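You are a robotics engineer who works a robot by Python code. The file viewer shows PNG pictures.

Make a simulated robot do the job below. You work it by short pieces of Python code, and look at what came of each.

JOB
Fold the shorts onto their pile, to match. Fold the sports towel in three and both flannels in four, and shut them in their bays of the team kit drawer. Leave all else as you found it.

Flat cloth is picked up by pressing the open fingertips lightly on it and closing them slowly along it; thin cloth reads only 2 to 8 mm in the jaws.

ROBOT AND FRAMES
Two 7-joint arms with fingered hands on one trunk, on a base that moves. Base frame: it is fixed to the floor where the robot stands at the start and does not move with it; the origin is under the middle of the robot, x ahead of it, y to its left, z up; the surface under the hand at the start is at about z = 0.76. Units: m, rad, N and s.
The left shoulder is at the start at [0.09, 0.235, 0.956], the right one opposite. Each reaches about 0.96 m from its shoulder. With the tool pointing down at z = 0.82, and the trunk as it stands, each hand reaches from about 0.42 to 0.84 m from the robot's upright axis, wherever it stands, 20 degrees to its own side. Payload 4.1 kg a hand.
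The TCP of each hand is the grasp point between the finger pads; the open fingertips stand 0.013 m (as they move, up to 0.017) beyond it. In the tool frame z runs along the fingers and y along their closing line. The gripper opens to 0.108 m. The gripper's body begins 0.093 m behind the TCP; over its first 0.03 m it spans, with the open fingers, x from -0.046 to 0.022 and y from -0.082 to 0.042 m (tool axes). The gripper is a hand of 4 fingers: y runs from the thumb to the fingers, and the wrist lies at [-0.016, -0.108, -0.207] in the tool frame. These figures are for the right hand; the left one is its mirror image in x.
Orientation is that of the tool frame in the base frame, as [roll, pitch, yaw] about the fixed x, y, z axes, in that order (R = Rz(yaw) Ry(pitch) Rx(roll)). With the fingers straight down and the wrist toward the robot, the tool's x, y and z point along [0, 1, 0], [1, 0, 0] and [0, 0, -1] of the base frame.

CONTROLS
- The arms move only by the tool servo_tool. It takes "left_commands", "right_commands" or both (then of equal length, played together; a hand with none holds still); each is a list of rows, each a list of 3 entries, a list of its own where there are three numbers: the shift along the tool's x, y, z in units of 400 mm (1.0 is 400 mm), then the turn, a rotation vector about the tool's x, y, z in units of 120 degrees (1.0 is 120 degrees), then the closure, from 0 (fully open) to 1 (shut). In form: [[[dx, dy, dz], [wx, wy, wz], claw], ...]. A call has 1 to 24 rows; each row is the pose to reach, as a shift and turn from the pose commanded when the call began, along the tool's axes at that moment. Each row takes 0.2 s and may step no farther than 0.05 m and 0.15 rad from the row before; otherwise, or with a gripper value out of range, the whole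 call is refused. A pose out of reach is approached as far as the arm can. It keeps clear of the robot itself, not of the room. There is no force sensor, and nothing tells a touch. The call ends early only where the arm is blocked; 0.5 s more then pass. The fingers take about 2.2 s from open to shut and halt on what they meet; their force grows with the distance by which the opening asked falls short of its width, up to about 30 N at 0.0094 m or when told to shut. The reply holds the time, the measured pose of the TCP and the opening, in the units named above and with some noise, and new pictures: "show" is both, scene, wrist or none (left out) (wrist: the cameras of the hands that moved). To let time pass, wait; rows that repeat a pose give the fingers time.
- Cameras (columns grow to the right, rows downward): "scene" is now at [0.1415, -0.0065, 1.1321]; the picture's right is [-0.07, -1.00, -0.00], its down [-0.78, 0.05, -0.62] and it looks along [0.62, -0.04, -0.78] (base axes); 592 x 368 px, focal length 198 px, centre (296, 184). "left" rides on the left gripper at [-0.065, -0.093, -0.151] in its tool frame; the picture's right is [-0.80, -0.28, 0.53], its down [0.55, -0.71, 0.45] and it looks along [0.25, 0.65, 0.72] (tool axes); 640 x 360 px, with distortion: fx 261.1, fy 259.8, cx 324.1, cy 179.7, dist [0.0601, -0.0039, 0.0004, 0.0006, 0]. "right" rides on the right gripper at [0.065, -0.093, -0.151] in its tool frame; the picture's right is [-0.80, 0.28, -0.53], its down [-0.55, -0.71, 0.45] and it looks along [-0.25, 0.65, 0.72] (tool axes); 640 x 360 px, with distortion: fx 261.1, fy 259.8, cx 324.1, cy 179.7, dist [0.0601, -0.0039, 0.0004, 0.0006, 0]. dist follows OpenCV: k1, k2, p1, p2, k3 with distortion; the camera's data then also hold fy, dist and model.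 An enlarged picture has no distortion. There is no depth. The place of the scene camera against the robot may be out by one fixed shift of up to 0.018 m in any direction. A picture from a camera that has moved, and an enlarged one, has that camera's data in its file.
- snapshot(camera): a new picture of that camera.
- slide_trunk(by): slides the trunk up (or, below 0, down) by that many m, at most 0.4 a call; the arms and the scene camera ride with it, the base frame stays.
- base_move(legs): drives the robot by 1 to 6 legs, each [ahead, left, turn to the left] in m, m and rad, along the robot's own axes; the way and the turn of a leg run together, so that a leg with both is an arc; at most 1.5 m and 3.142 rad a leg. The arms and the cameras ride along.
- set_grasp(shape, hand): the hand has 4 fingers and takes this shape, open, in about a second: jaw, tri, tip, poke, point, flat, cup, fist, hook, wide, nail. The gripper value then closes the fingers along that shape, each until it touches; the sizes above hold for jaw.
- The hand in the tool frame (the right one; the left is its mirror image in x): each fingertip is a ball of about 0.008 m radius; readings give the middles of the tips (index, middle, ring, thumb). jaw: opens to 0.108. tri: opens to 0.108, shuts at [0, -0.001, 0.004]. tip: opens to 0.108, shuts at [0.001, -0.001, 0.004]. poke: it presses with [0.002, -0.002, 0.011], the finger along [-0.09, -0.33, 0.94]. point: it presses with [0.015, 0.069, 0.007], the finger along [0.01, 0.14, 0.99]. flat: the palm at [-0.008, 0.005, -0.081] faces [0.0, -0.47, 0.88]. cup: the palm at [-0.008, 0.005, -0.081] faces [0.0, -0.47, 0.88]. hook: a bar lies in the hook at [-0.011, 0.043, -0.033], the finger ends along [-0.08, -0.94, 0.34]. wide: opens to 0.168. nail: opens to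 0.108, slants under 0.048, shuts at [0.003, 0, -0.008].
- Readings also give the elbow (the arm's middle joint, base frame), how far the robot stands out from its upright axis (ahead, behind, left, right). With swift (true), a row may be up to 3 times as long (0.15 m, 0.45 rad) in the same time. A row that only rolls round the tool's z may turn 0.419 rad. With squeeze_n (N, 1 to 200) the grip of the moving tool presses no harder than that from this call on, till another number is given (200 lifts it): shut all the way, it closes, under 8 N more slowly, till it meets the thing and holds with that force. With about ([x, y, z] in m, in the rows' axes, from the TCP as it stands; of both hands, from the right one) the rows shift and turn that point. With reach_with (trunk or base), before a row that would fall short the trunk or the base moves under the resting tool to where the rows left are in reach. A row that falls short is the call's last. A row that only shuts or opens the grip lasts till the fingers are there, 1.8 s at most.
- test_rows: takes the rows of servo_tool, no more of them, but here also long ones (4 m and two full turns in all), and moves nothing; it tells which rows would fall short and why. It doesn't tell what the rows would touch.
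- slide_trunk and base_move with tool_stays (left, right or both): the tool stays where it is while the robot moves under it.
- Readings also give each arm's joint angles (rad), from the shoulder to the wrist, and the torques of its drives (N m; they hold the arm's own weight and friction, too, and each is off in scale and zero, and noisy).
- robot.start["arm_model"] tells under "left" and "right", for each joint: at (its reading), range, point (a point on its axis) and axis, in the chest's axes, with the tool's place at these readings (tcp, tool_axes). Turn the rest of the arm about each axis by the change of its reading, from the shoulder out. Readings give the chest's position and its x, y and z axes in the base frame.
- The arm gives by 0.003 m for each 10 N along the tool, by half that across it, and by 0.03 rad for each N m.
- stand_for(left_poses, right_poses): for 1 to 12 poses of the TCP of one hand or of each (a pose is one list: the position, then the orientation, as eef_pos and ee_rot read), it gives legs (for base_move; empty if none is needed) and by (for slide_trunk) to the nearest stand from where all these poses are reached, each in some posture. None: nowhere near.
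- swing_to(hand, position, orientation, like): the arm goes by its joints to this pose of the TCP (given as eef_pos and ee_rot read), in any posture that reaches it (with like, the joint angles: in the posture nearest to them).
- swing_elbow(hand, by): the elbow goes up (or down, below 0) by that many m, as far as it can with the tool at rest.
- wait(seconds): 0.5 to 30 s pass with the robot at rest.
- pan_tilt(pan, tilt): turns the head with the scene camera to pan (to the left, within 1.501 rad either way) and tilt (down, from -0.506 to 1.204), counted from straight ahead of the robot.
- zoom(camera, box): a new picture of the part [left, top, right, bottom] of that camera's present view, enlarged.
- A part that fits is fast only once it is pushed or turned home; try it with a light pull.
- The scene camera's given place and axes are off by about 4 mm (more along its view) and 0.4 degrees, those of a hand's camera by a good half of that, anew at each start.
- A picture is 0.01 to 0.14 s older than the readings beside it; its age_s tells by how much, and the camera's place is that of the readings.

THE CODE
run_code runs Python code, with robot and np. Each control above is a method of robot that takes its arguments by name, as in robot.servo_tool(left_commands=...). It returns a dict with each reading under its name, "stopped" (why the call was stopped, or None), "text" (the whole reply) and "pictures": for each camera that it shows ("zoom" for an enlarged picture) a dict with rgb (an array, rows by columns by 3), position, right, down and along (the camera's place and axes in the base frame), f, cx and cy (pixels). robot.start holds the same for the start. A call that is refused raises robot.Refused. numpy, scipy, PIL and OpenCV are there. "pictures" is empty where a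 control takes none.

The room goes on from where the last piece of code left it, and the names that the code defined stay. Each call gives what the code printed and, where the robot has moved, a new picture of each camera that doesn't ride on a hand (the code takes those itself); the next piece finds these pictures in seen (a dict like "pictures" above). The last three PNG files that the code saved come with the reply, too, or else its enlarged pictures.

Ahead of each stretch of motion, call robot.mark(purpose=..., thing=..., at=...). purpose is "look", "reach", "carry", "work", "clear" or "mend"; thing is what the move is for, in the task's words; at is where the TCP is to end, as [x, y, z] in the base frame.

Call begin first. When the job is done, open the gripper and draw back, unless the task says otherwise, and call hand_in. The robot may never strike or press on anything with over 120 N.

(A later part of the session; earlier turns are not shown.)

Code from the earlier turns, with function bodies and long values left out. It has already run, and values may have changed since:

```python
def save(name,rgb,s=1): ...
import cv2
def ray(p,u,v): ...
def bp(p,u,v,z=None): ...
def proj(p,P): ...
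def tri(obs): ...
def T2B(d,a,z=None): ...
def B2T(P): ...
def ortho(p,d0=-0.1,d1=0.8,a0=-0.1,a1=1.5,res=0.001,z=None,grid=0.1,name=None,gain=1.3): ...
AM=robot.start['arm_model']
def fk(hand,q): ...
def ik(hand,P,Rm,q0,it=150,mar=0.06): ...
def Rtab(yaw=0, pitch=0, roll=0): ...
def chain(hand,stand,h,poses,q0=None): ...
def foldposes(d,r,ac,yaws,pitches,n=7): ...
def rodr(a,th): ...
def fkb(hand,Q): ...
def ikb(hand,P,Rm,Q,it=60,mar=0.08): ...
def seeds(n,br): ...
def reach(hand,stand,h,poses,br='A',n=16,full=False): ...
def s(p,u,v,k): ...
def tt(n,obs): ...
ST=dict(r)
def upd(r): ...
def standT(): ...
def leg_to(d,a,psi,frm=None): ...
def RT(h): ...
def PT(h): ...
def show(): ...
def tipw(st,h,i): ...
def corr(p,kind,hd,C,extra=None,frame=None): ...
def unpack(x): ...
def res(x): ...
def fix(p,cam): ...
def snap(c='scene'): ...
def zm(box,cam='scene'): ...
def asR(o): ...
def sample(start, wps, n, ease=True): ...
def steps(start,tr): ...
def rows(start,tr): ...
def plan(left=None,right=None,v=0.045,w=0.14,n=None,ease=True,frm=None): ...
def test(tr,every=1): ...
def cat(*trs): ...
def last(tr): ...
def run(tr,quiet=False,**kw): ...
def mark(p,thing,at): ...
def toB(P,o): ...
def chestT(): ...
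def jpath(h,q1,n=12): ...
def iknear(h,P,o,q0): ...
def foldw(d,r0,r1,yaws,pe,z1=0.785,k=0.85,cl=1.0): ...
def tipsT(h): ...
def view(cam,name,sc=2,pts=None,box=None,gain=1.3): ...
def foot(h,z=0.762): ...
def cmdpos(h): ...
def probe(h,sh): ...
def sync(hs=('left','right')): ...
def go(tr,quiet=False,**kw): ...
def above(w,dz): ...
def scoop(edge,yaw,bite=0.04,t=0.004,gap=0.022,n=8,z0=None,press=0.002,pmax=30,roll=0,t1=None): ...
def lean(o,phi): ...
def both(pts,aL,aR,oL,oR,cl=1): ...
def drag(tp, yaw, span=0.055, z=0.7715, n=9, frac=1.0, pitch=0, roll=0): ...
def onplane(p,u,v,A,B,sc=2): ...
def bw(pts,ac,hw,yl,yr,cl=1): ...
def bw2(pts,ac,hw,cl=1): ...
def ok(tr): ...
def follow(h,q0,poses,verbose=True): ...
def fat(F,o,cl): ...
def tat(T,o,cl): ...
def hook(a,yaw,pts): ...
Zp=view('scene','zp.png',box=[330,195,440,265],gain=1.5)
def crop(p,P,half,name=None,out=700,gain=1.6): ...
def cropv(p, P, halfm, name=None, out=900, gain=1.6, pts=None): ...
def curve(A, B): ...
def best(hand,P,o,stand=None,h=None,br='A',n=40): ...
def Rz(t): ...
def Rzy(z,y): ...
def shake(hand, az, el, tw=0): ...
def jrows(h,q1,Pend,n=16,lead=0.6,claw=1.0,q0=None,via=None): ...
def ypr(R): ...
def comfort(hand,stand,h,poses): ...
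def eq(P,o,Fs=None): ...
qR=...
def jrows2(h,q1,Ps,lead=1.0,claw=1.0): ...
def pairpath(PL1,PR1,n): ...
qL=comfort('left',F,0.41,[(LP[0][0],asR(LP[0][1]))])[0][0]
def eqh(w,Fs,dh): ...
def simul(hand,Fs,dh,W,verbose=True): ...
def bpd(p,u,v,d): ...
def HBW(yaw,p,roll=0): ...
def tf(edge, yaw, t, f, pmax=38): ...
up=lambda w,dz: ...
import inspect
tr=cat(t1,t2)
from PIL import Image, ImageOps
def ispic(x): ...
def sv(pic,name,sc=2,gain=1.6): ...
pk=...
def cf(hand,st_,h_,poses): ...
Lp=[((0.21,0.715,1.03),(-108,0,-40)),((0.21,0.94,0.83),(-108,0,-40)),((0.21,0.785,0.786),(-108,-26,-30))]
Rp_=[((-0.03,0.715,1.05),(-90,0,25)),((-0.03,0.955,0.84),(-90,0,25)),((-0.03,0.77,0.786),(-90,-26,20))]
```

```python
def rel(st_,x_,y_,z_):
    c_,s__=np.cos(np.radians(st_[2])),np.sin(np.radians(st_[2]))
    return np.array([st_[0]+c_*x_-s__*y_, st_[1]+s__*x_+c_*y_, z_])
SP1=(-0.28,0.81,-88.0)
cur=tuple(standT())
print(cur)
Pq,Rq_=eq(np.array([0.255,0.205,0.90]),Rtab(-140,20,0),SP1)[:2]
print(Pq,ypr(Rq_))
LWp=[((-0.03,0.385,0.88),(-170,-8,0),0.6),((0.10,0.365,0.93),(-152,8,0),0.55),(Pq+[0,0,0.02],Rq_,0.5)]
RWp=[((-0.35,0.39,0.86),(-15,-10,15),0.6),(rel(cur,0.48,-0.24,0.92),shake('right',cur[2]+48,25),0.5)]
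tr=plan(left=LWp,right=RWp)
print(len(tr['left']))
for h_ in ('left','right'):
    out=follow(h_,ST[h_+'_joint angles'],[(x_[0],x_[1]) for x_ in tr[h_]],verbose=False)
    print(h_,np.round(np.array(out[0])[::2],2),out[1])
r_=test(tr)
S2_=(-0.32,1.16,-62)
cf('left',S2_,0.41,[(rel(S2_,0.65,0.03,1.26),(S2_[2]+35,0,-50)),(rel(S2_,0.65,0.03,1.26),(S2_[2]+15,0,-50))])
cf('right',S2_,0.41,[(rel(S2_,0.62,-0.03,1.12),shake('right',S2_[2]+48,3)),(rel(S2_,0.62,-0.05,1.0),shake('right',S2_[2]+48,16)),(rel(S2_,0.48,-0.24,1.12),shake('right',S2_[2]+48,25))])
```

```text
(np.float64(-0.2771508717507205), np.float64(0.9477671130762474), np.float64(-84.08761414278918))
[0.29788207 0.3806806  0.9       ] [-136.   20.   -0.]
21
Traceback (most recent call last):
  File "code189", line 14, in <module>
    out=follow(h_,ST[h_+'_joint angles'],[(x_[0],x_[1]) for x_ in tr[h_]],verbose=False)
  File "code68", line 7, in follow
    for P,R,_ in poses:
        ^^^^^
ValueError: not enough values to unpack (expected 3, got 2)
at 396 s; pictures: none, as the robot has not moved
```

```python
def fol(tr,every=3):
    for h_ in tr:
        out=follow(h_,ST[h_+'_joint angles'],tr[h_],verbose=False)
        Q_=np.array(out[0]); print(h_,'worst',np.round(out[1],4)); print(np.round(np.r_[Q_[::every],Q_[-1:]],2))
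fol(tr,4)
r_=test(tr)
S2_=(-0.32,1.16,-62)
cf('left',S2_,0.41,[(rel(S2_,0.65,0.03,1.26),(S2_[2]+35,0,-50)),(rel(S2_,0.65,0.03,1.26),(S2_[2]+15,0,-50))])
cf('right',S2_,0.41,[(rel(S2_,0.62,-0.03,1.12),shake('right',S2_[2]+48,3)),(rel(S2_,0.62,-0.05,1.0),shake('right',S2_[2]+48,16)),(rel(S2_,0.48,-0.24,1.12),shake('right',S2_[2]+48,25))])
```

```text
left worst 0.0
[[ 1.43  0.92 -1.72  1.9   1.63 -0.78 -0.46]
 [ 1.3   1.11 -1.38  1.97  1.74 -0.93 -0.49]
 [ 1.11  1.29 -1.1   1.93  1.89 -0.91 -0.58]
 [ 0.85  1.39 -0.8   1.79  2.06 -0.9  -0.75]
 [ 0.57  1.39 -0.48  1.62  2.14 -0.98 -0.91]
 [ 0.39  1.29 -0.16  1.45  2.09 -1.12 -0.98]
 [ 0.39  1.29 -0.16  1.45  2.09 -1.12 -0.98]]
right worst 0.055
[[ 1.53  0.86 -1.88  1.98  1.5  -0.59 -0.06]
 [ 1.32  1.12 -1.46  2.03  1.77 -0.76  0.04]
 [ 1.01  1.36 -1.27  2.24  1.42 -0.47  0.58]
 [ 0.34  1.39 -0.79  2.36  0.58 -0.4   1.48]
 [-0.07  1.2  -0.54  2.43 -0.1  -0.61  2.2 ]
 [-0.05  1.27 -0.77  2.43 -0.62 -0.89  2.92]
 [-0.05  1.27 -0.77  2.43 -0.62 -0.89  2.92]]
21 of 21 rows: every row is in reach
left fingertips at the last pose, as now bent (base frame): [[0.732, -0.051, 0.926], [0.738, -0.068, 0.926], [0.748, -0.085, 0.929], [0.786, -0.041, 0.907]]
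right fingertips at the last pose, as now bent (base frame): [[0.054, 0.269, 0.926], [0.049, 0.275, 0.91], [0.043, 0.284, 0.895], [0.099, 0.304, 0.917]]
left (-0.32, 1.16, -62) 0.41
    [ 0.82  0.39 -0.63  2.18  0.17 -1.73  1.94] 1.06 elbow [0.14 0.98 1.13]
    [ 0.9   0.74 -0.73  2.18  0.58 -1.28  1.92] 0.63 elbow [0.24 1.03 1.21]
right (-0.32, 1.16, -62) 0.41
    [ 0.1   0.09 -0.57  1.92 -0.73 -0.61  2.33] 0.67 elbow [-0.48  0.92  0.98]
    [ 0.02  0.08 -0.53  1.77 -0.68 -0.54  2.18] 0.55 elbow [-0.5   0.95  0.97]
    [-0.04 -0.32  0.25  2.43  0.32 -1.21  0.75] 101.75 elbow [-0.39  1.03  0.99]
at 396 s; pictures: scene
```

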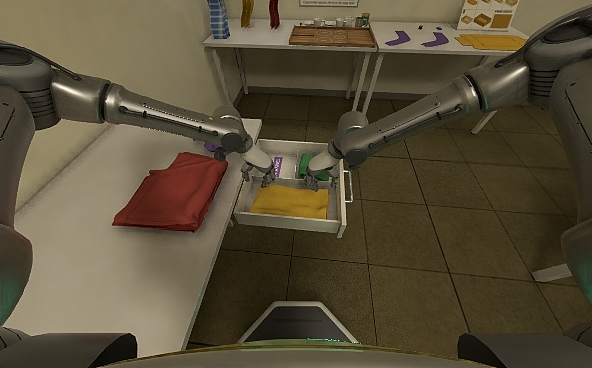

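```python
RWp=[((-0.35,0.385,0.86),(-20,-10,12),0.6),(rel(cur,0.62,-0.20,0.94),(cur[2]+0,0,45),0.5)]
tr=plan(left=LWp,right=RWp)
fol(tr,5)
mark('reach','purple flannel',[0.245,0.20,0.785])
go(tr)
r=robot.base_move(legs=[leg_to(*SP1)]);upd(r);sync();print(r['stopped']);show()
pl=view('left','l.png',gain=1.5); p=view('scene','s.png')
```

```text
left worst 0.0
[[ 1.43  0.93 -1.72  1.91  1.64 -0.78 -0.46]
 [ 1.21  1.27 -1.23  1.95  1.89 -0.88 -0.57]
 [ 0.76  1.45 -0.74  1.68  2.2  -0.89 -0.91]
 [ 0.45  1.37 -0.32  1.44  2.22 -1.04 -1.04]]
right worst 0.0
[[ 1.53  0.86 -1.88  1.98  1.48 -0.59 -0.03]
 [ 1.29  1.17 -1.43  2.08  1.63 -0.72  0.27]
 [ 1.    1.35 -1.17  2.16  1.36 -0.51  0.92]
 [ 0.72  1.31 -0.94  2.15  0.95 -0.51  1.49]]
15 rows; err mm {'left': ([0.3, -0.6, -0.1], 0.2), 'right': ([-0.0, -0.1, 1.3], 0.2)}
t 400.2 stand [ -0.277   0.948 -84.088] chest z 1.1505
left [0.2982 0.3801 0.9199] [-136.   20.   -0.] w 0.0528 q [ 0.87  1.56 -1.02  1.39  2.66 -0.9  -1.31] tq [15.1 15.8 10.5 -1.1  0.4  0.3 -0. ]
right [-0.4122  0.3104  0.9413] [-84.   0.  45.] w 0.0522 q [ 1.    1.41 -1.34  2.14  0.71 -0.31  1.79] tq [18.4 11.2  9.6  2.1 -0.9  0.8  0.1]
None
t 402.3 stand [ -0.278   0.805 -87.812] chest z 1.1511
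left [0.2559 0.2046 0.9205] [-140.   20.   -0.] w 0.0528 q [ 0.87  1.56 -1.02  1.39  2.66 -0.89 -1.31] tq [14.2 15.6  9.6 -0.6  0.4  0.4 -0.2]
right [-0.458   0.1823  0.9411] [-88.   0.  45.] w 0.0518 q [ 1.    1.41 -1.34  2.14  0.71 -0.31  1.79] tq [17.3 11.3  9.6  2.4 -1.   0.7  0.2]
at 402 s; pictures: scene, l.png, s.png
```

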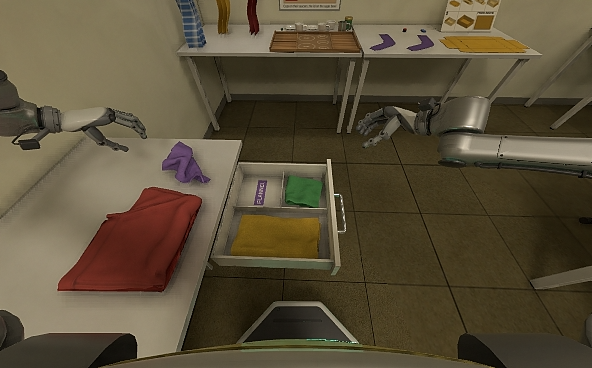

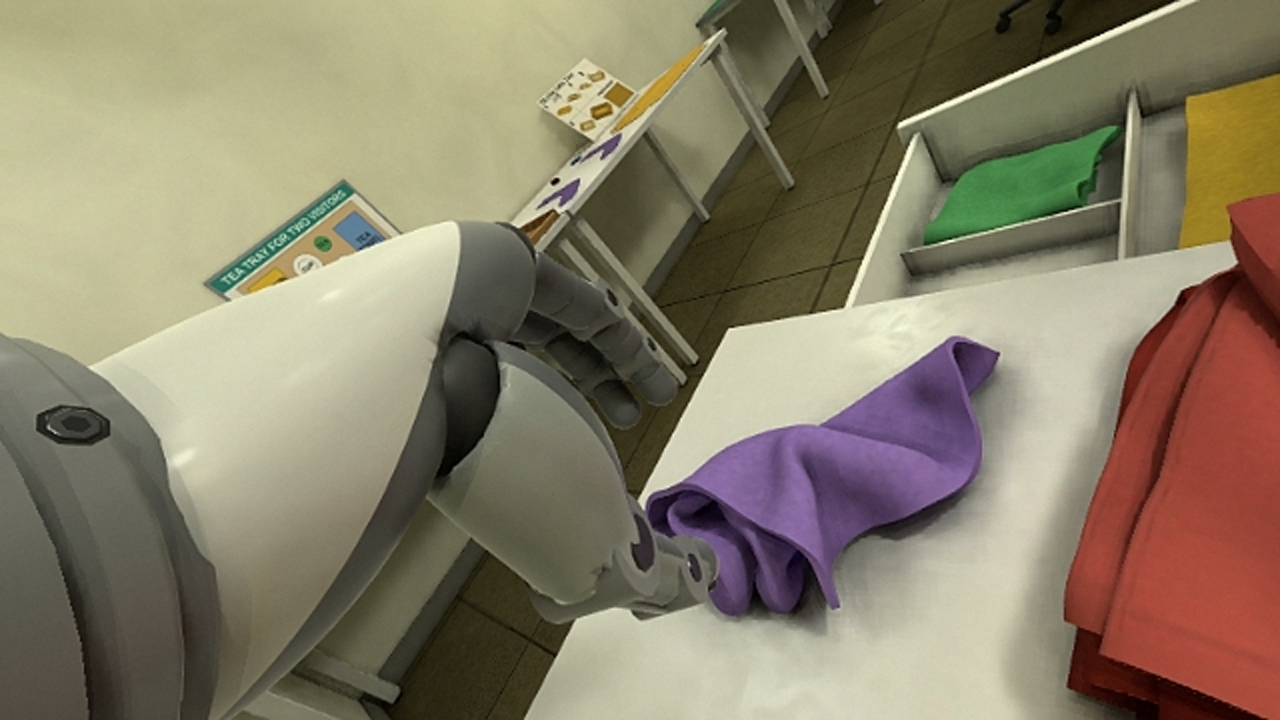

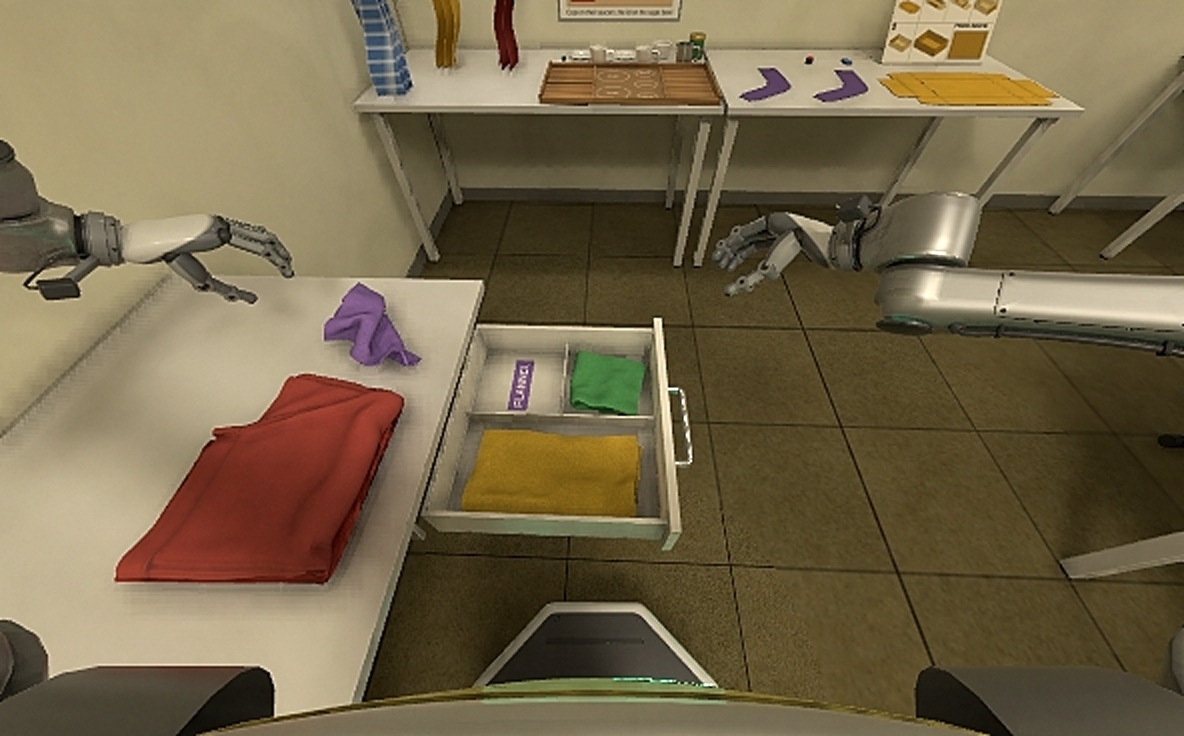

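```python
PA=view('left','pa.png',box=[320,230,480,320],gain=1.7)
PB=view('scene','pb.png',box=[145,135,225,190],gain=1.7)
```

```text
at 402 s; pictures: pa.png, pb.png
```

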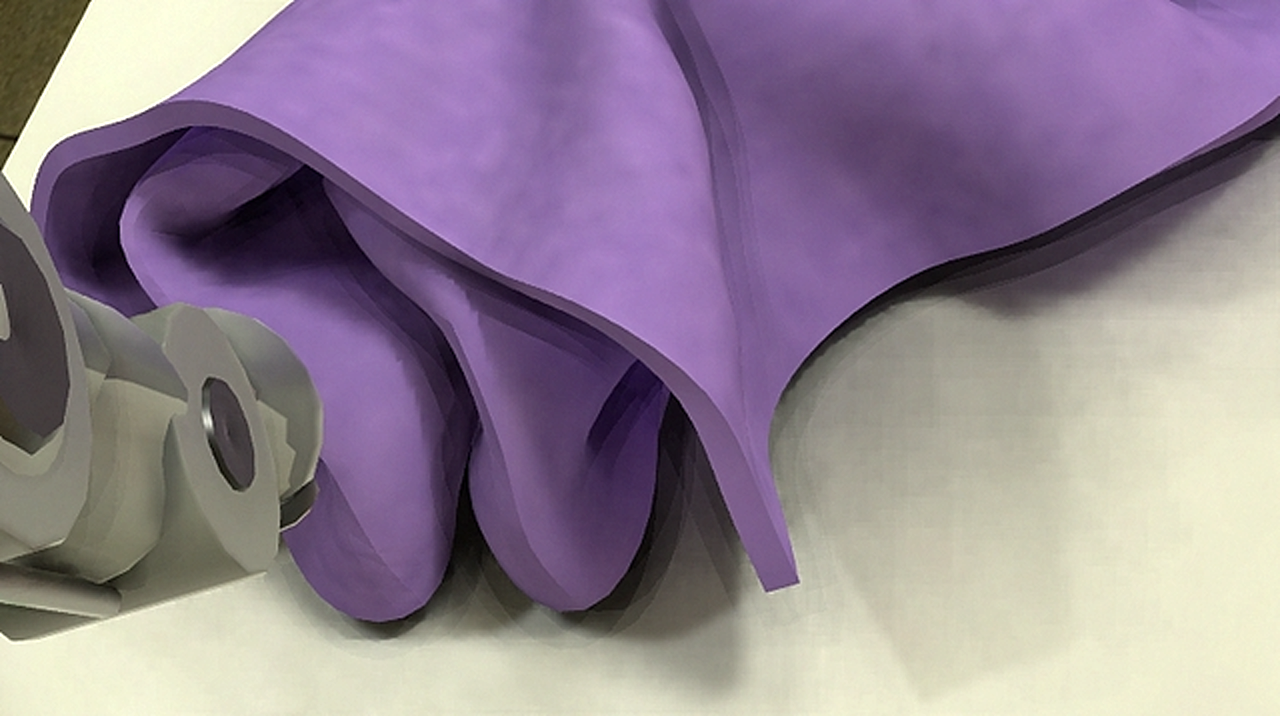

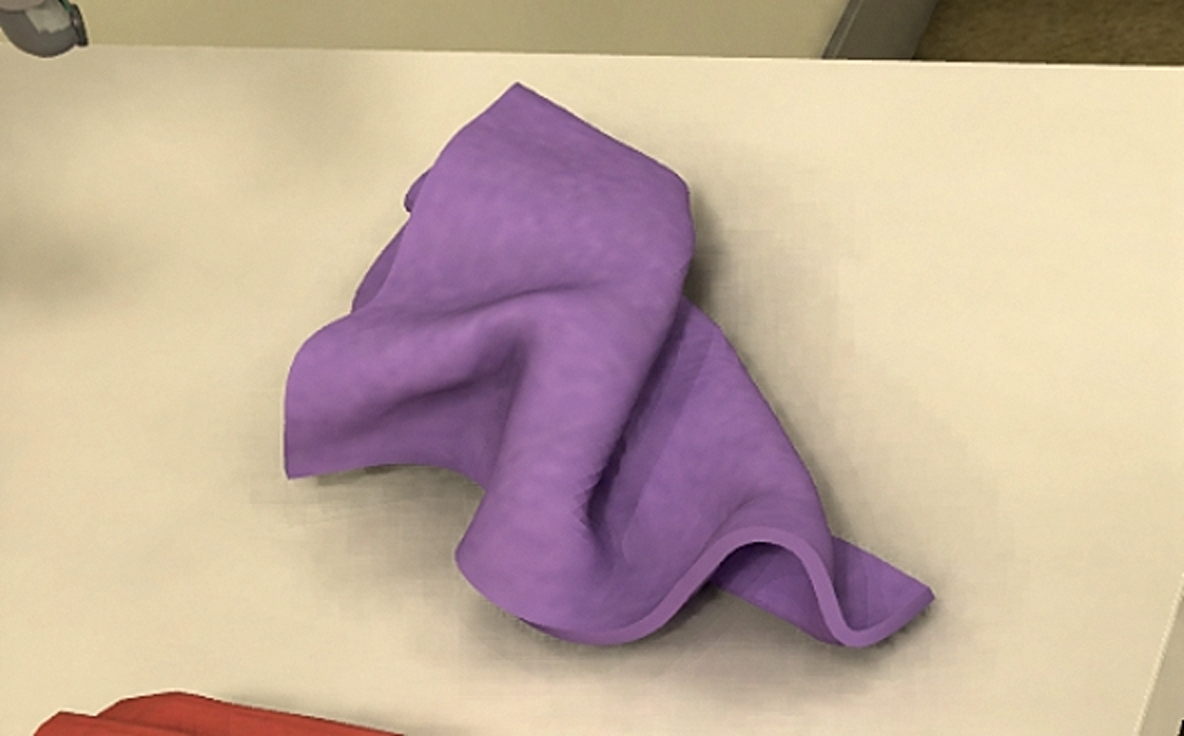

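```python
tt('tip',[s(PA,782,585,2),s(PB,288,476,2)])
tt('tip3',[s(PA,782,585,2),s(PB,288,476,2),s(Zp,376,146,2)])
tt('tip4',[s(PA,782,585,2),s(Zp,376,146,2)])
fa=[(782,585),(762,530),(735,460),(705,410),(665,370),(610,325),(550,295),(480,265),(420,225),(340,170)]
fb=[(288,476),(285,440),(285,400),(290,370),(300,347),(325,327),(352,314),(380,290),(400,250),(415,205),(430,170)]
fz=[(376,146),(385,139),(410,135),(440,132),(470,134),(500,142),(530,155),(560,159),(620,159),(700,162)]
print('far edge PA-PB'); c1=curve([s(PA,u_,v_,2) for u_,v_ in fa],[s(PB,u_,v_,2) for u_,v_ in fb])
print('far edge PA-Zp'); c2=curve([s(PA,u_,v_,2) for u_,v_ in fa],[s(Zp,u_,v_,2) for u_,v_ in fz])
la=[(799,583),(783,520),(770,460),(775,410),(810,355),(870,305),(940,265),(1020,240)]
lb=[(288,478),(330,473),(375,466),(420,463),(455,470),(485,487)]
lz=[(376,146),(395,172),(418,202),(430,230),(430,255),(420,280),(400,296)]
print('left edge PA-Zp'); c3=curve([s(PA,u_,v_,2) for u_,v_ in la],[s(Zp,u_,v_,2) for u_,v_ in lz])
print('left edge PA-PB'); c4=curve([s(PA,u_,v_,2) for u_,v_ in la],[s(PB,u_,v_,2) for u_,v_ in lb])
for uv_ in [(565,608),(620,570),(655,490),(665,400)]:
    print(uv_,[np.round(B2T(bp(PA,uv_[0]/2,uv_[1]/2,z_)),3) for z_ in (0.765,0.775,0.785)])
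tt('inner fold',[s(PA,565,600,2),s(Zp,545,122,2)])
```

```text
tip [0.2411 0.2026 0.7822] [[np.float64(11.9), np.float64(8.0)], [np.float64(1.4), np.float64(-5.4)]]
tip3 [0.2409 0.2032 0.7823] [[np.float64(14.2), np.float64(7.9)], [np.float64(1.1), np.float64(-4.7)], [np.float64(1.2), np.float64(-0.4)]]
tip4 [0.2405 0.2026 0.784 ] [[np.float64(9.2), np.float64(2.3)], [np.float64(2.8), np.float64(-1.1)]]
far edge PA-PB
[0.2411 0.2012 0.7858] 0.3 13
[0.2376 0.2009 0.7926] 0.8 22
[0.2332 0.2001 0.8013] 0.4 34
[0.2304 0.1983 0.8072] 0.3 45
[0.2284 0.1945 0.812 ] 0.6 60
[0.2255 0.1877 0.8153] 0.6 84
[0.222  0.1762 0.8128] 0.3 112
[0.2186 0.1624 0.8103] 0.4 140
[0.216  0.1535 0.814 ] 0.4 156
[0.2127 0.142  0.8205] 0.3 177
far edge PA-Zp
[0.2412 0.2015 0.7861] 0.2 21
[0.2377 0.2011 0.793 ] 0.2 28
[0.2334 0.2005 0.8017] 0.2 37
[0.2305 0.1985 0.8077] 0.2 46
[0.2285 0.1947 0.8122] 0.5 57
[0.2259 0.1884 0.8161] 0.2 73
[0.2236 0.179  0.8163] 0.5 93
[0.2195 0.1639 0.8124] 0.3 123
[0.2165 0.1543 0.8152] 0.7 143
[0.2131 0.1425 0.8212] 0.7 158
left edge PA-Zp
[0.2357 0.1951 0.7713] 0.2 21
[0.2262 0.187  0.7648] 0.2 43
[0.2226 0.1904 0.7754] 6.1 40
[0.2187 0.1933 0.7826] 5.8 40
[0.2168 0.203  0.797 ] 0.2 29
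[0.1969 0.1942 0.7711] 0.3 95
[0.1897 0.2022 0.7713] 0.2 116
[0.1858 0.2091 0.7745] 22.4 120
left edge PA-PB
[0.2359 0.1953 0.7716] 0.4 25
[0.2266 0.1877 0.7661] 0.3 49
[0.2167 0.1805 0.758 ] 8.2 79
[0.2122 0.1838 0.7637] 15.0 79
[0.2062 0.19   0.7705] 13.1 79
[0.2007 0.1989 0.7787] 2.5 75
[0.2035 0.2169 0.7991] 0.4 38
[0.206  0.2324 0.8131] 0.4 9
(565, 608) [array([0.245, 0.16 , 0.765]), array([0.248, 0.167, 0.775]), array([0.251, 0.174, 0.785])]
(620, 570) [array([0.238, 0.167, 0.765]), array([0.241, 0.173, 0.775]), array([0.244, 0.18 , 0.785])]
(655, 490) [array([0.227, 0.168, 0.765]), array([0.23 , 0.174, 0.775]), array([0.233, 0.181, 0.785])]
(665, 400) [array([0.214, 0.165, 0.765]), array([0.218, 0.172, 0.775]), array([0.221, 0.178, 0.785])]
inner fold [0.248  0.1527 0.7757] [[np.float64(-45.0), np.float64(-11.3)], [np.float64(-16.5), np.float64(7.4)]]
at 402 s; pictures: none, as the robot has not moved
```

```python
c5=curve([s(PB,u_,v_,2) for u_,v_ in lb],[s(Zp,u_,v_,2) for u_,v_ in lz])
oP=(-80,0,-55); RP_=Rtab(*oP); print(np.round(RP_,3))
PP_=np.array([0.224,0.196,0.794])
def fpose(Pc,R__,cl,off):   # finger centres 'off' behind cloth point along +y
    return fat(Pc+R__[:,1]*off+R__[:,2]*0.002,R__,cl)
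pin=fpose(PP_,RP_,0.75,0.013)
pre_=(pin[0]-RP_[:,2]*0.04+[0.005,0,0.0],RP_,0.75)
print(pin[0],pre_[0])
tr=plan(left=[((0.275,0.215,0.875),(-110,10,-28),0.65),pre_])
fol(tr,3); r_=test(tr)
def handpts(P_,R__,hand='left'):
    sg=-1 if hand=='left' else 1
    pts=[(-0.046*sg,-0.082,-0.093),(-0.046*sg,-0.082,-0.123),(-0.051*sg,0.042,-0.093),(-0.028*sg,0.012,0),(-0.016*sg,-0.108,-0.207),(0.065*sg,-0.093,-0.151)]
    return np.round([P_+R__@np.array(x_) for x_ in pts],3)
print(handpts(pin[0],RP_))
```

```text
[0.2442 0.2024 0.7769] 2.3 0
[0.2378 0.1969 0.7726] 0.4 16
[0.2298 0.1908 0.7688] 0.3 33
[0.2203 0.1864 0.7655] 0.2 53
[0.2126 0.1855 0.7617] 0.3 72
[0.2042 0.1887 0.7582] 0.2 93
[[ 0.565  0.174 -0.807]
 [ 0.1   -0.985 -0.142]
 [-0.819  0.    -0.574]]
[0.22429875 0.2046838  0.79526187] [0.26156704 0.21037357 0.81820493]
left worst 0.0
[[ 0.79  1.53 -0.9   1.37  2.59 -0.91 -1.23]
 [ 0.6   1.44 -0.65  1.31  2.42 -0.97 -0.84]
 [ 0.46  1.33 -0.44  1.26  2.28 -0.99 -0.47]
 [ 0.28  1.19 -0.21  1.28  2.16 -0.92 -0.14]
 [ 0.22  1.1  -0.1   1.31  2.05 -0.91  0.02]]
12 of 12 rows: every row is in reach
left fingertips at the last pose, as now bent (base frame): [[0.651, -0.226, 0.823], [0.661, -0.228, 0.808], [0.675, -0.232, 0.795], [0.672, -0.161, 0.814]]
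[[0.311 0.303 0.811]
 [0.335 0.308 0.828]
 [0.335 0.182 0.807]
 [0.242 0.196 0.772]
 [0.382 0.342 0.901]
 [0.293 0.311 0.935]]
at 402 s; pictures: scene
```

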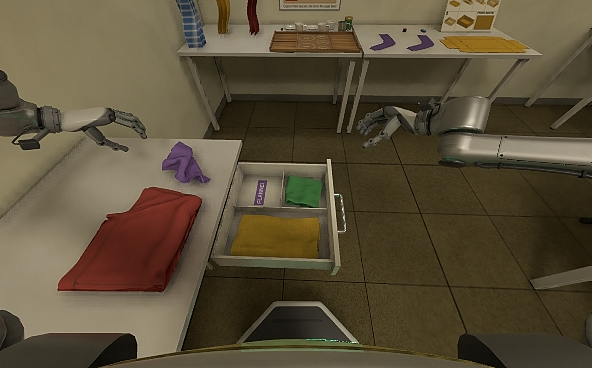

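```python
oP=(-75,3,-55); RP_=Rtab(*oP)
PP_=np.array([0.224,0.1945,0.794])
pin=fpose(PP_,RP_,0.75,0.013)
pre_=(pin[0]-RP_[:,2]*0.042+[0.005,0,0.0],RP_,0.75)
tr=plan(left=[((0.275,0.215,0.875),(-108,10,-28),0.65),pre_])
go(tr)
print(tipsT('left'))
PA=view('left','pa.png',box=[240,130,440,290],gain=1.7)
PB=view('scene','pb.png',box=[125,135,215,200],gain=1.7)
```

```text
12 rows; err mm {'left': ([-0.0, 0.7, 0.3], 0.2)}
t 405.1 stand [ -0.278   0.805 -87.812] chest z 1.148
left [0.2614 0.2141 0.8192] [-75.   3. -55.] w 0.0263 q [ 0.27  1.35 -0.49  1.37  2.58 -0.59 -0.25] tq [13.  19.8  9.7  1.2  0.3  0.4 -0. ]
right [-0.4579  0.1819  0.9409] [-88.   0.  45.] w 0.0518 q [ 1.01  1.41 -1.35  2.14  0.72 -0.31  1.79] tq [17.6 10.3  9.7  2.1 -1.   0.8  0.1]
[[0.25934882 0.19169906 0.82418166]
 [0.26853645 0.1931087  0.81078799]
 [0.28279228 0.19570836 0.79798358]
 [0.25401117 0.23366803 0.81591514]]
at 405 s; pictures: scene, pa.png, pb.png
```

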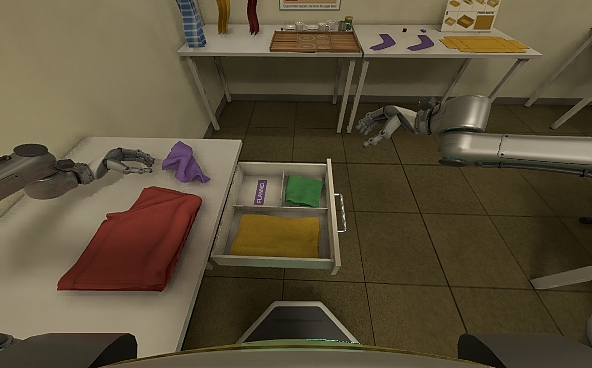

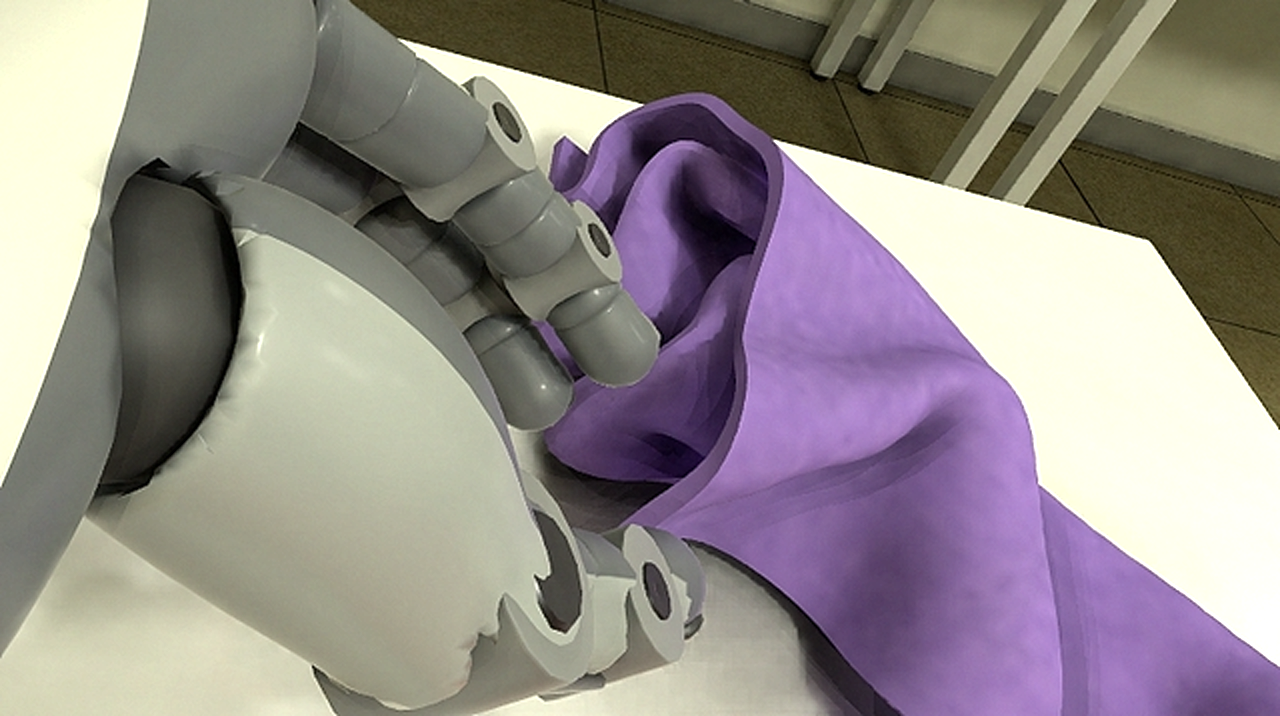

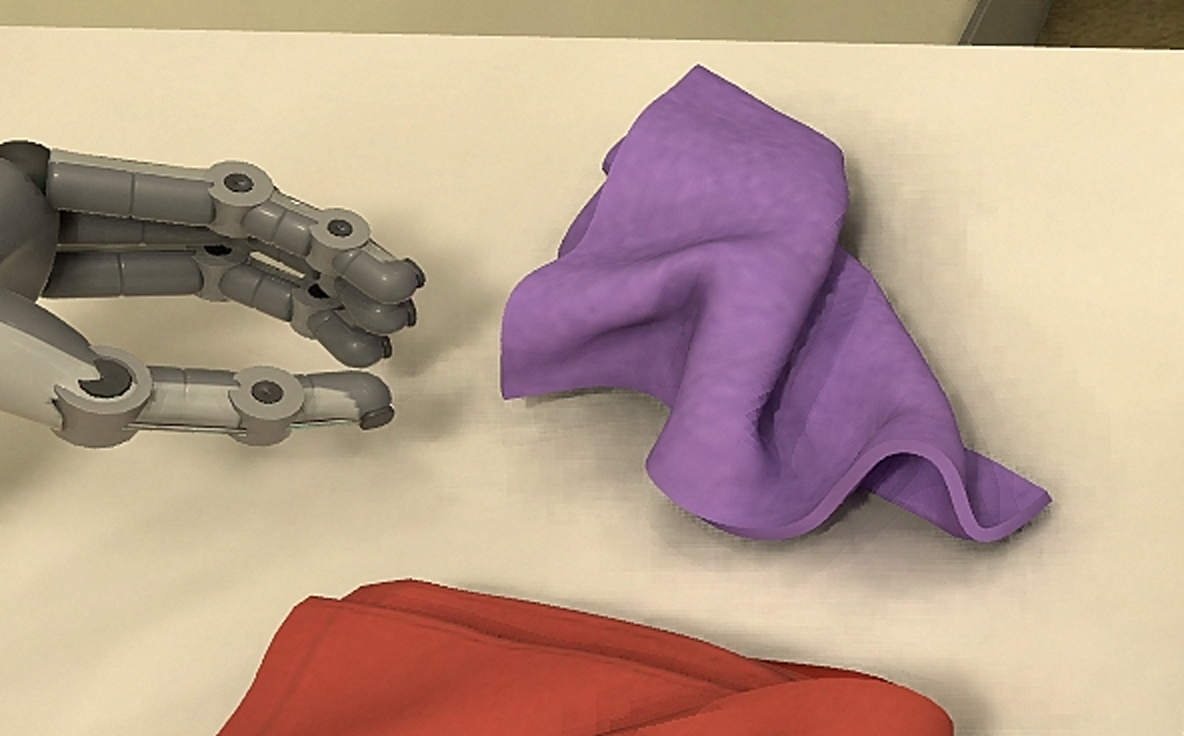

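```python
tp=tipsT('left')
tt('index',[s(PA,612,342,2),s(PB,393,282,2)]); print(tp[0])
tt('middle',[s(PA,532,390,2),s(PB,384,315,2)]); print(tp[1])
for nm,pic in (('PA',PA),('PB',PB)):
    print(nm,[np.round(np.array(proj(pic,T2B(*x_)))*2).ravel().tolist() for x_ in tp])
fa=[(625,525),(660,500),(695,472),(725,435),(740,395),(742,350),(750,300),(765,250)]
fb=[(505,397),(502,360),(503,320),(512,292),(530,272),(560,258),(585,225),(600,190),(615,160)]
c1=curve([s(PA,u_,v_,2) for u_,v_ in fa],[s(PB,u_,v_,2) for u_,v_ in fb])
def overlay(pic,name,pts,gain=1.7,rad=None):
    im=np.clip(cv2.resize(pic['rgb'],None,fx=2,fy=2,interpolation=cv2.INTER_CUBIC).astype(float)*gain*0.8,0,255).astype(np.uint8).copy()
    for P_ in pts:
        u_=np.array(proj(pic,T2B(*P_))).ravel()*2
        dist_=np.linalg.norm(T2B(*P_)-np.array(pic['position']))
        cv2.circle(im,(int(u_[0]),int(u_[1])),int(2*pic['f']*0.008/dist_) if rad is None else rad,(0,255,255),1)
    Image.fromarray(im).save(name)
dP=pin[0]-PT('left')
overlay(PA,'oa.png',list(tp)+list(tp+dP)); overlay(PB,'ob.png',list(tp)+list(tp+dP))
print(tp+dP)
```

```text
index [0.2595 0.1909 0.8234] [[np.float64(-1.1), np.float64(8.7)], [np.float64(-0.8), np.float64(-4.6)]]
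[0.25934882 0.19169906 0.82418166]
middle [0.2694 0.1927 0.8102] [[np.float64(-1.4), np.float64(9.0)], [np.float64(-0.5), np.float64(-4.8)]]
[0.26853645 0.1931087  0.81078799]
PA [[612.0, 359.0], [535.0, 408.0], [433.0, 453.0], [652.0, 615.0]]
PB [[389.0, 272.0], [383.0, 305.0], [360.0, 337.0], [356.0, 391.0]]
[0.2429 0.1947 0.7867] 0.1 19
[0.2388 0.1939 0.7944] 0.1 28
[0.2349 0.1928 0.802 ] 0.6 37
[0.2312 0.1885 0.8087] 0.1 53
[0.2279 0.1803 0.8115] 0.1 75
[0.2229 0.1641 0.8084] 0.2 106
[0.2198 0.1511 0.811 ] 0.1 126
[0.2166 0.14   0.8163] 0.3 147
[[0.22147781 0.18086697 0.79979694]
 [0.23066545 0.18227662 0.78640328]
 [0.24492128 0.18487627 0.77359886]
 [0.21614017 0.22283594 0.79153043]]
at 405 s; pictures: oa.png, ob.png
```

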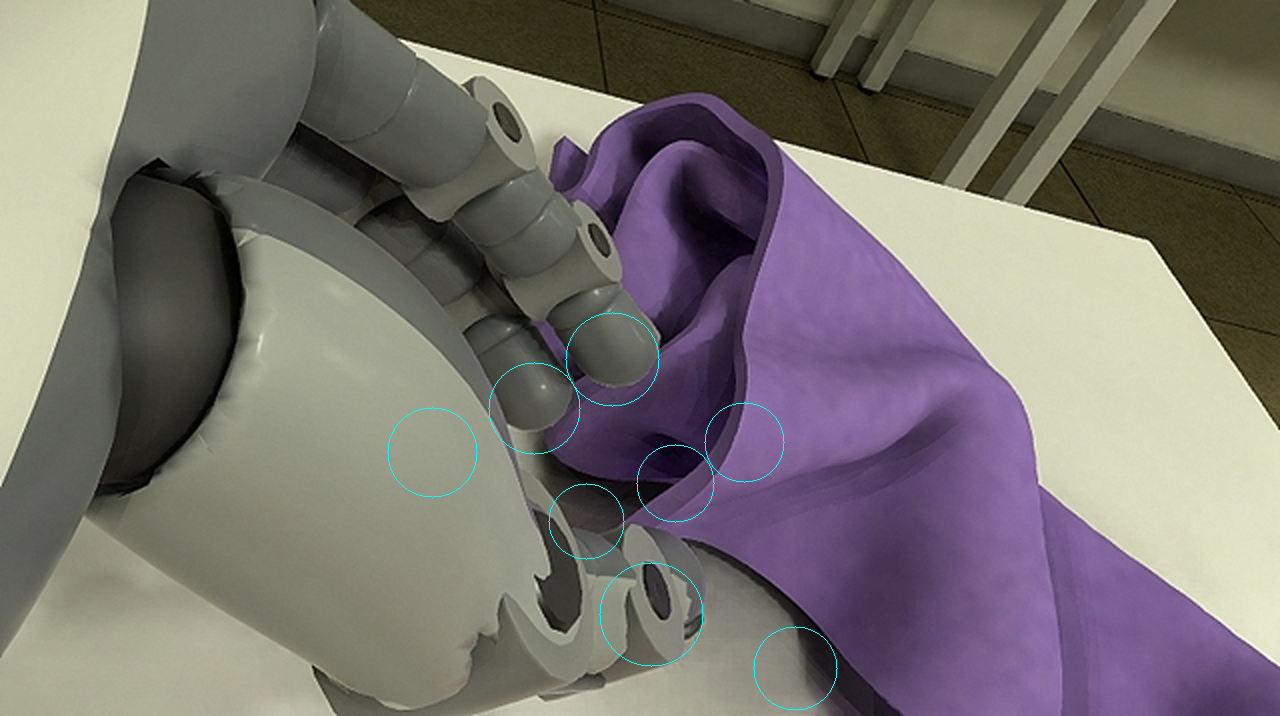

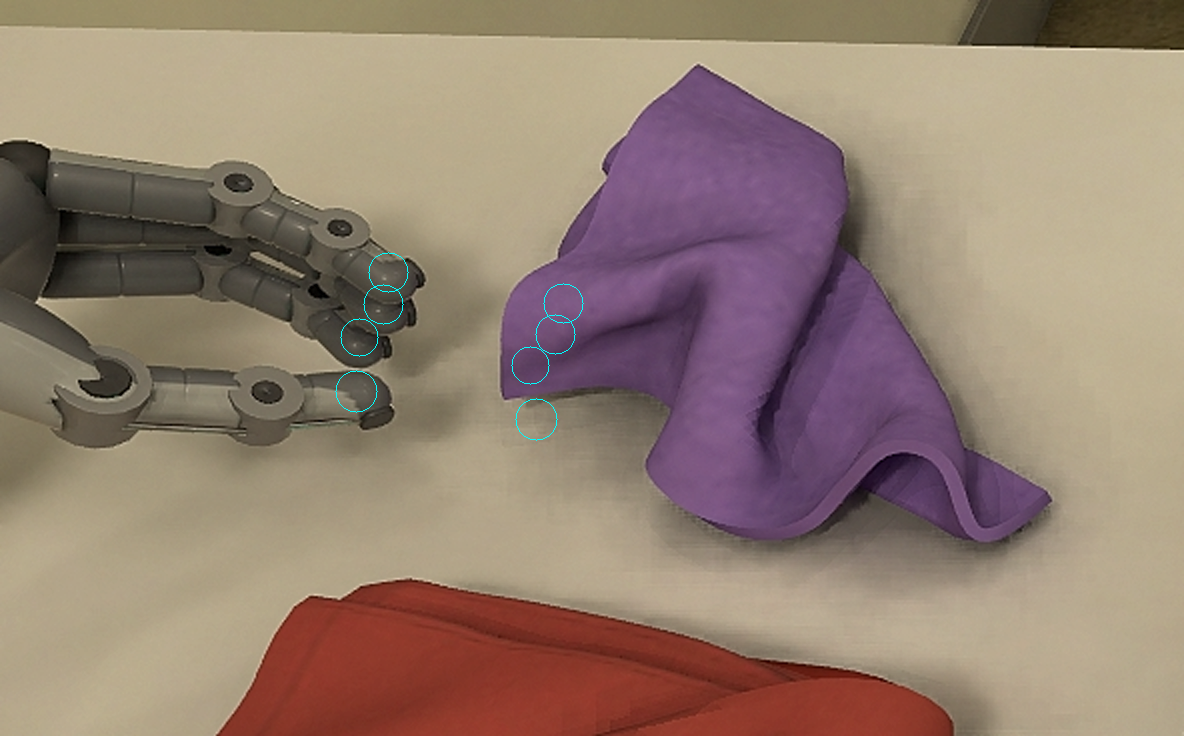

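```python
c1=curve([s(PA,u_-2,v_+17,2) for u_,v_ in fa],[s(PB,u_-2,v_-10,2) for u_,v_ in fb])
PP_=np.array([0.2235,0.191,0.7915])
pin=fpose(PP_,RP_,0.75,0.013)
hz=np.array([RP_[0,2],RP_[1,2],0]);hz/=np.linalg.norm(hz)
tr=plan(left=[(pin[0]-hz*0.02+[0,0,0.004],RP_,0.75),pin],n=6)
go(tr)
print(tipsT('left'))
PA=view('left','pa.png',box=[240,130,440,290],gain=1.4)
PB=view('scene','pb.png',box=[125,135,215,200],gain=1.7)
```

```text
[0.2429 0.1972 0.785 ] 0.5 9
[0.239  0.1968 0.793 ] 0.1 18
[0.2352 0.1954 0.8008] 0.4 28
[0.2321 0.1925 0.8083] 0.6 39
[0.2301 0.1863 0.8129] 0.1 56
[0.2276 0.1747 0.8133] 0.0 82
[0.2218 0.1575 0.8117] 0.2 113
[0.2182 0.146  0.8162] 0.3 133
6 rows; err mm {'left': ([-0.1, -0.3, 0.7], 0.1)}
t 406.6 stand [ -0.278   0.805 -87.812] chest z 1.1499
left [0.2229 0.1994 0.793 ] [-75.   3. -55.] w 0.0271 q [ 0.26  1.26 -0.47  1.44  2.39 -0.5  -0.13] tq [11.8 18.3 10.1  3.   0.1  0.5 -0.2]
right [-0.458   0.1819  0.9408] [-88.   0.  45.] w 0.0518 q [ 1.    1.41 -1.35  2.13  0.71 -0.31  1.8 ] tq [17.9 10.5  9.8  2.2 -1.   0.8  0.2]
[[0.22084609 0.17703538 0.79795071]
 [0.2297877  0.17932014 0.78437914]
 [0.24430825 0.18108756 0.77177598]
 [0.21556446 0.21980807 0.7887844 ]]
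at 407 s; pictures: scene, pa.png, pb.png
```

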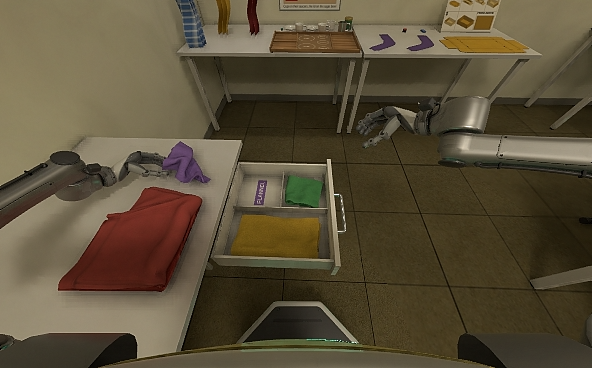

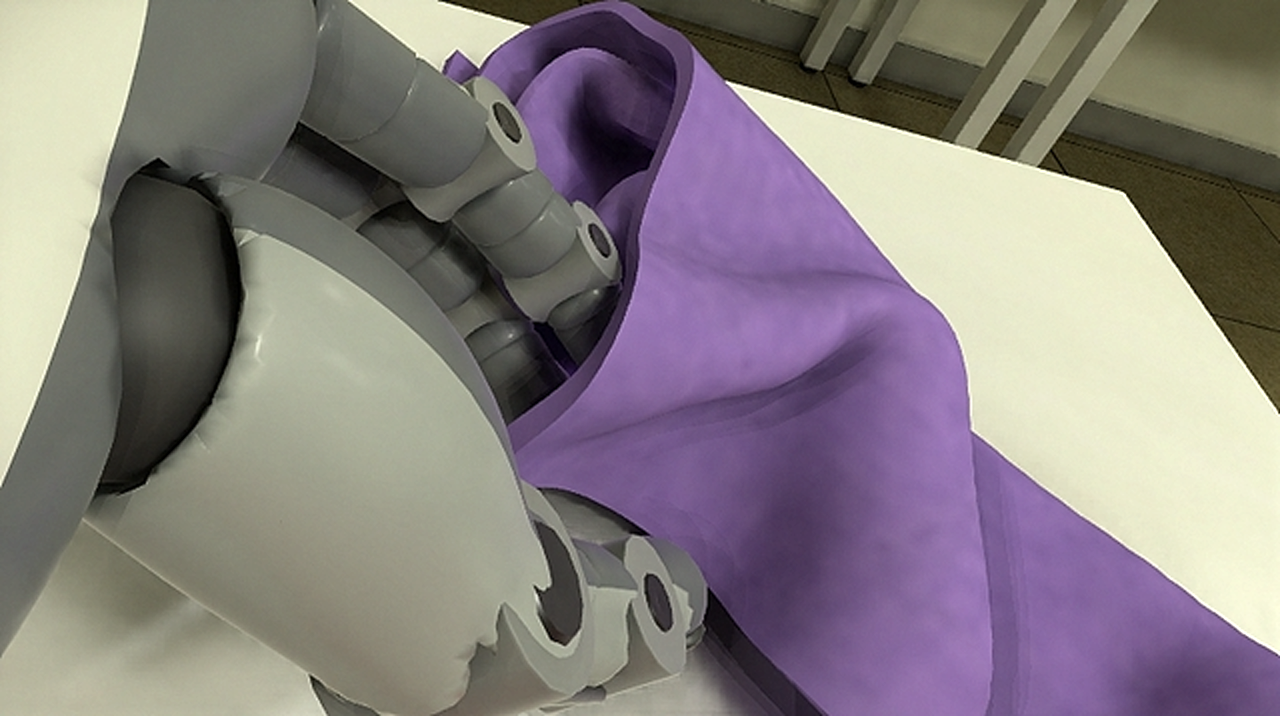

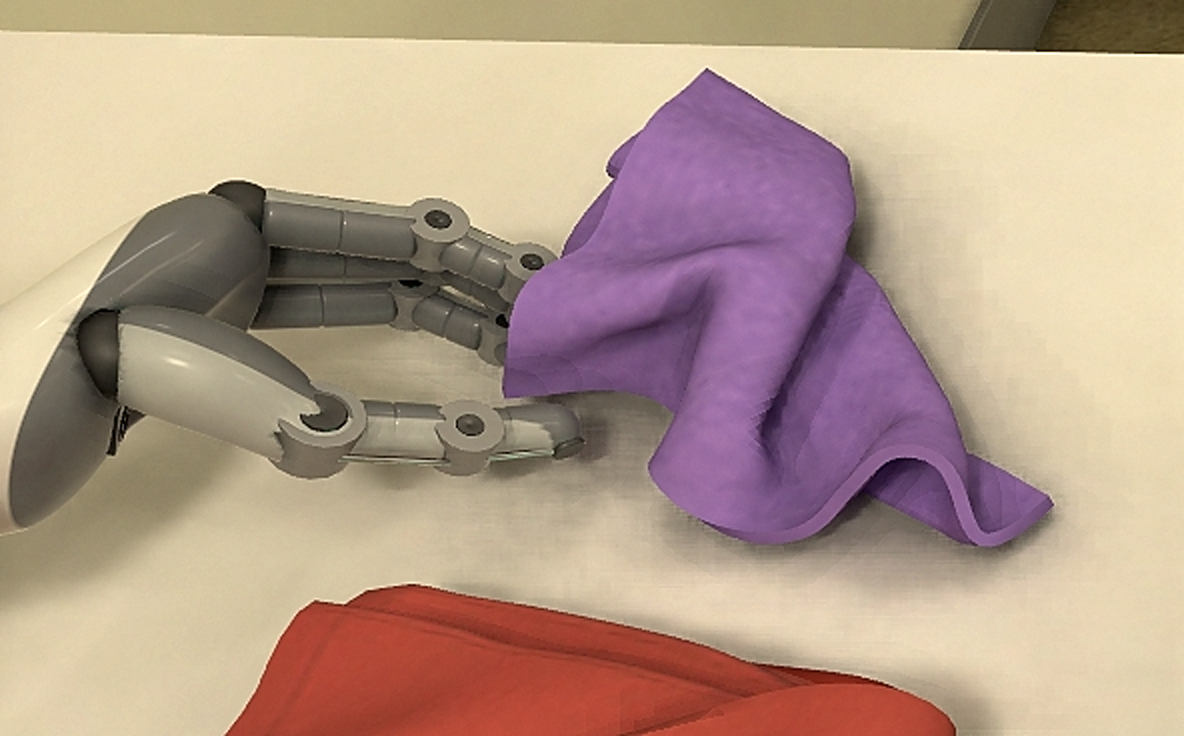

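```python
cls=fat(PP_+RP_[:,1]*0.0095+RP_[:,2]*0.003,RP_,1.0)
t1=plan(left=[cls+(1,)],n=5,ease=False)
t1=cat(t1,{'left':[t1['left'][-1]]*2})
go(t1,squeeze_n=20)
print(tipsT('left'))
PA=view('left','pa.png',box=[240,130,440,290],gain=1.4)
t2=plan(left=[((0.228,0.20,0.84),(-77,2,-48),1),((0.19,0.19,0.95),(-82,0,-25),1),((0.13,0.18,1.06),(-85,0,-5),1)])
fol(t2,3);r_=test(t2)
```

```text
7 rows; err mm {'left': ([0.4, 0.5, -1.0], 0.1)}
t 408.6 stand [ -0.278   0.805 -87.812] chest z 1.1498
left [0.2253 0.1903 0.7913] [-75.   3. -55.] w 0.0001 q [ 0.29  1.24 -0.47  1.4   2.37 -0.53 -0.12] tq [13.1 20.5  9.8  2.6  0.3  0.5 -0.2]
right [-0.458   0.1818  0.9407] [-88.   0.  45.] w 0.0518 q [ 1.    1.41 -1.35  2.13  0.71 -0.31  1.8 ] tq [18.4 10.8  9.3  2.3 -1.   0.8  0.1]
[[0.2177321  0.18431985 0.79595187]
 [0.22851648 0.18419887 0.78052648]
 [0.24130976 0.19265988 0.76797406]
 [0.21810114 0.19989575 0.78883603]]
left worst 0.0
[[ 0.27  1.27 -0.45  1.48  2.24 -0.52  0.01]
 [ 0.5   1.54 -0.68  1.81  1.67 -0.51  0.64]
 [ 0.84  1.53 -0.74  2.    1.31 -1.    0.92]
 [ 1.01  1.47 -0.78  2.03  1.26 -1.22  0.95]]
9 of 9 rows: every row is in reach
left fingertips at the last pose, as now bent (base frame): [[0.523, -0.176, 1.055], [0.54, -0.18, 1.055], [0.558, -0.183, 1.057], [0.533, -0.166, 1.056]]
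at 409 s; pictures: scene, pa.png
```

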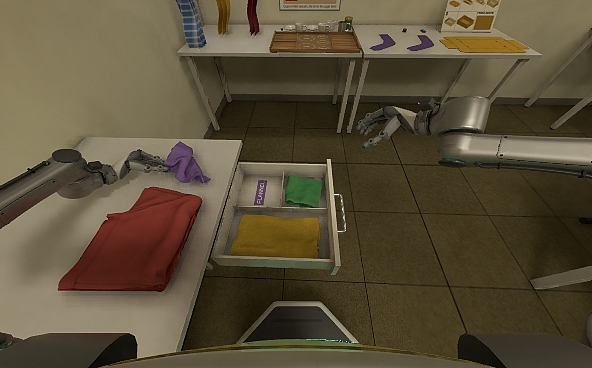

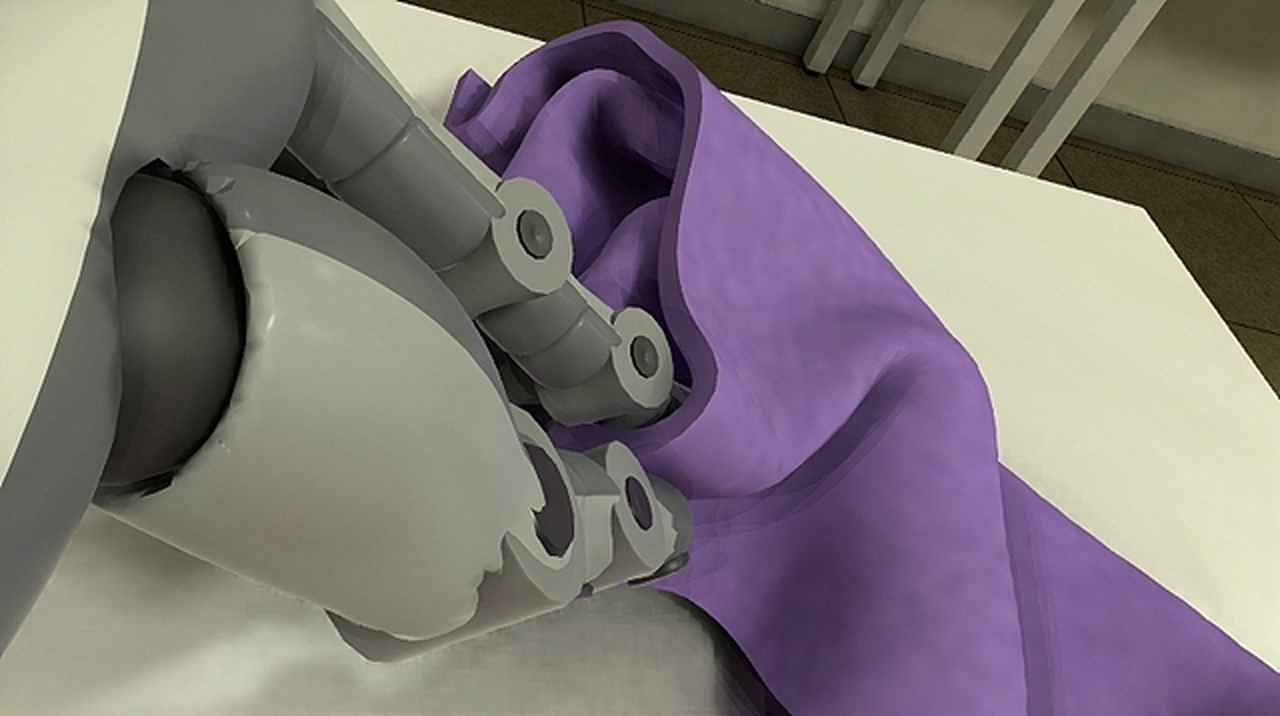

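```python
t2=plan(left=[((0.228,0.20,0.84),(-77,2,-48),1),((0.19,0.19,0.95),(-82,0,-25),1),((0.13,0.18,1.06),(-85,0,-5),1)],n=12)
mark('carry','purple flannel',[0.13,0.18,1.26])
go(t2)
pl=view('left','l.png',gain=1.4); p=view('scene','s.png')
```

```text
12 rows; err mm {'left': ([-0.2, -0.2, 0.4], 0.2)}
t 412.4 stand [ -0.278   0.805 -87.812] chest z 1.1457
left [0.1298 0.1798 1.0604] [-85.   0.  -5.] w 0.0001 q [ 1.17  1.54 -0.99  2.05  1.3  -1.12  0.98] tq [15.7  9.4 11.5 -1.5 -1.   0.9 -0. ]
right [-0.4583  0.1819  0.9407] [-88.   0.  45.] w 0.0518 q [ 1.02  1.42 -1.35  2.14  0.73 -0.31  1.79] tq [17.9 11.   9.8  2.  -1.   0.8  0.1]
at 414 s; pictures: scene, l.png, s.png
```

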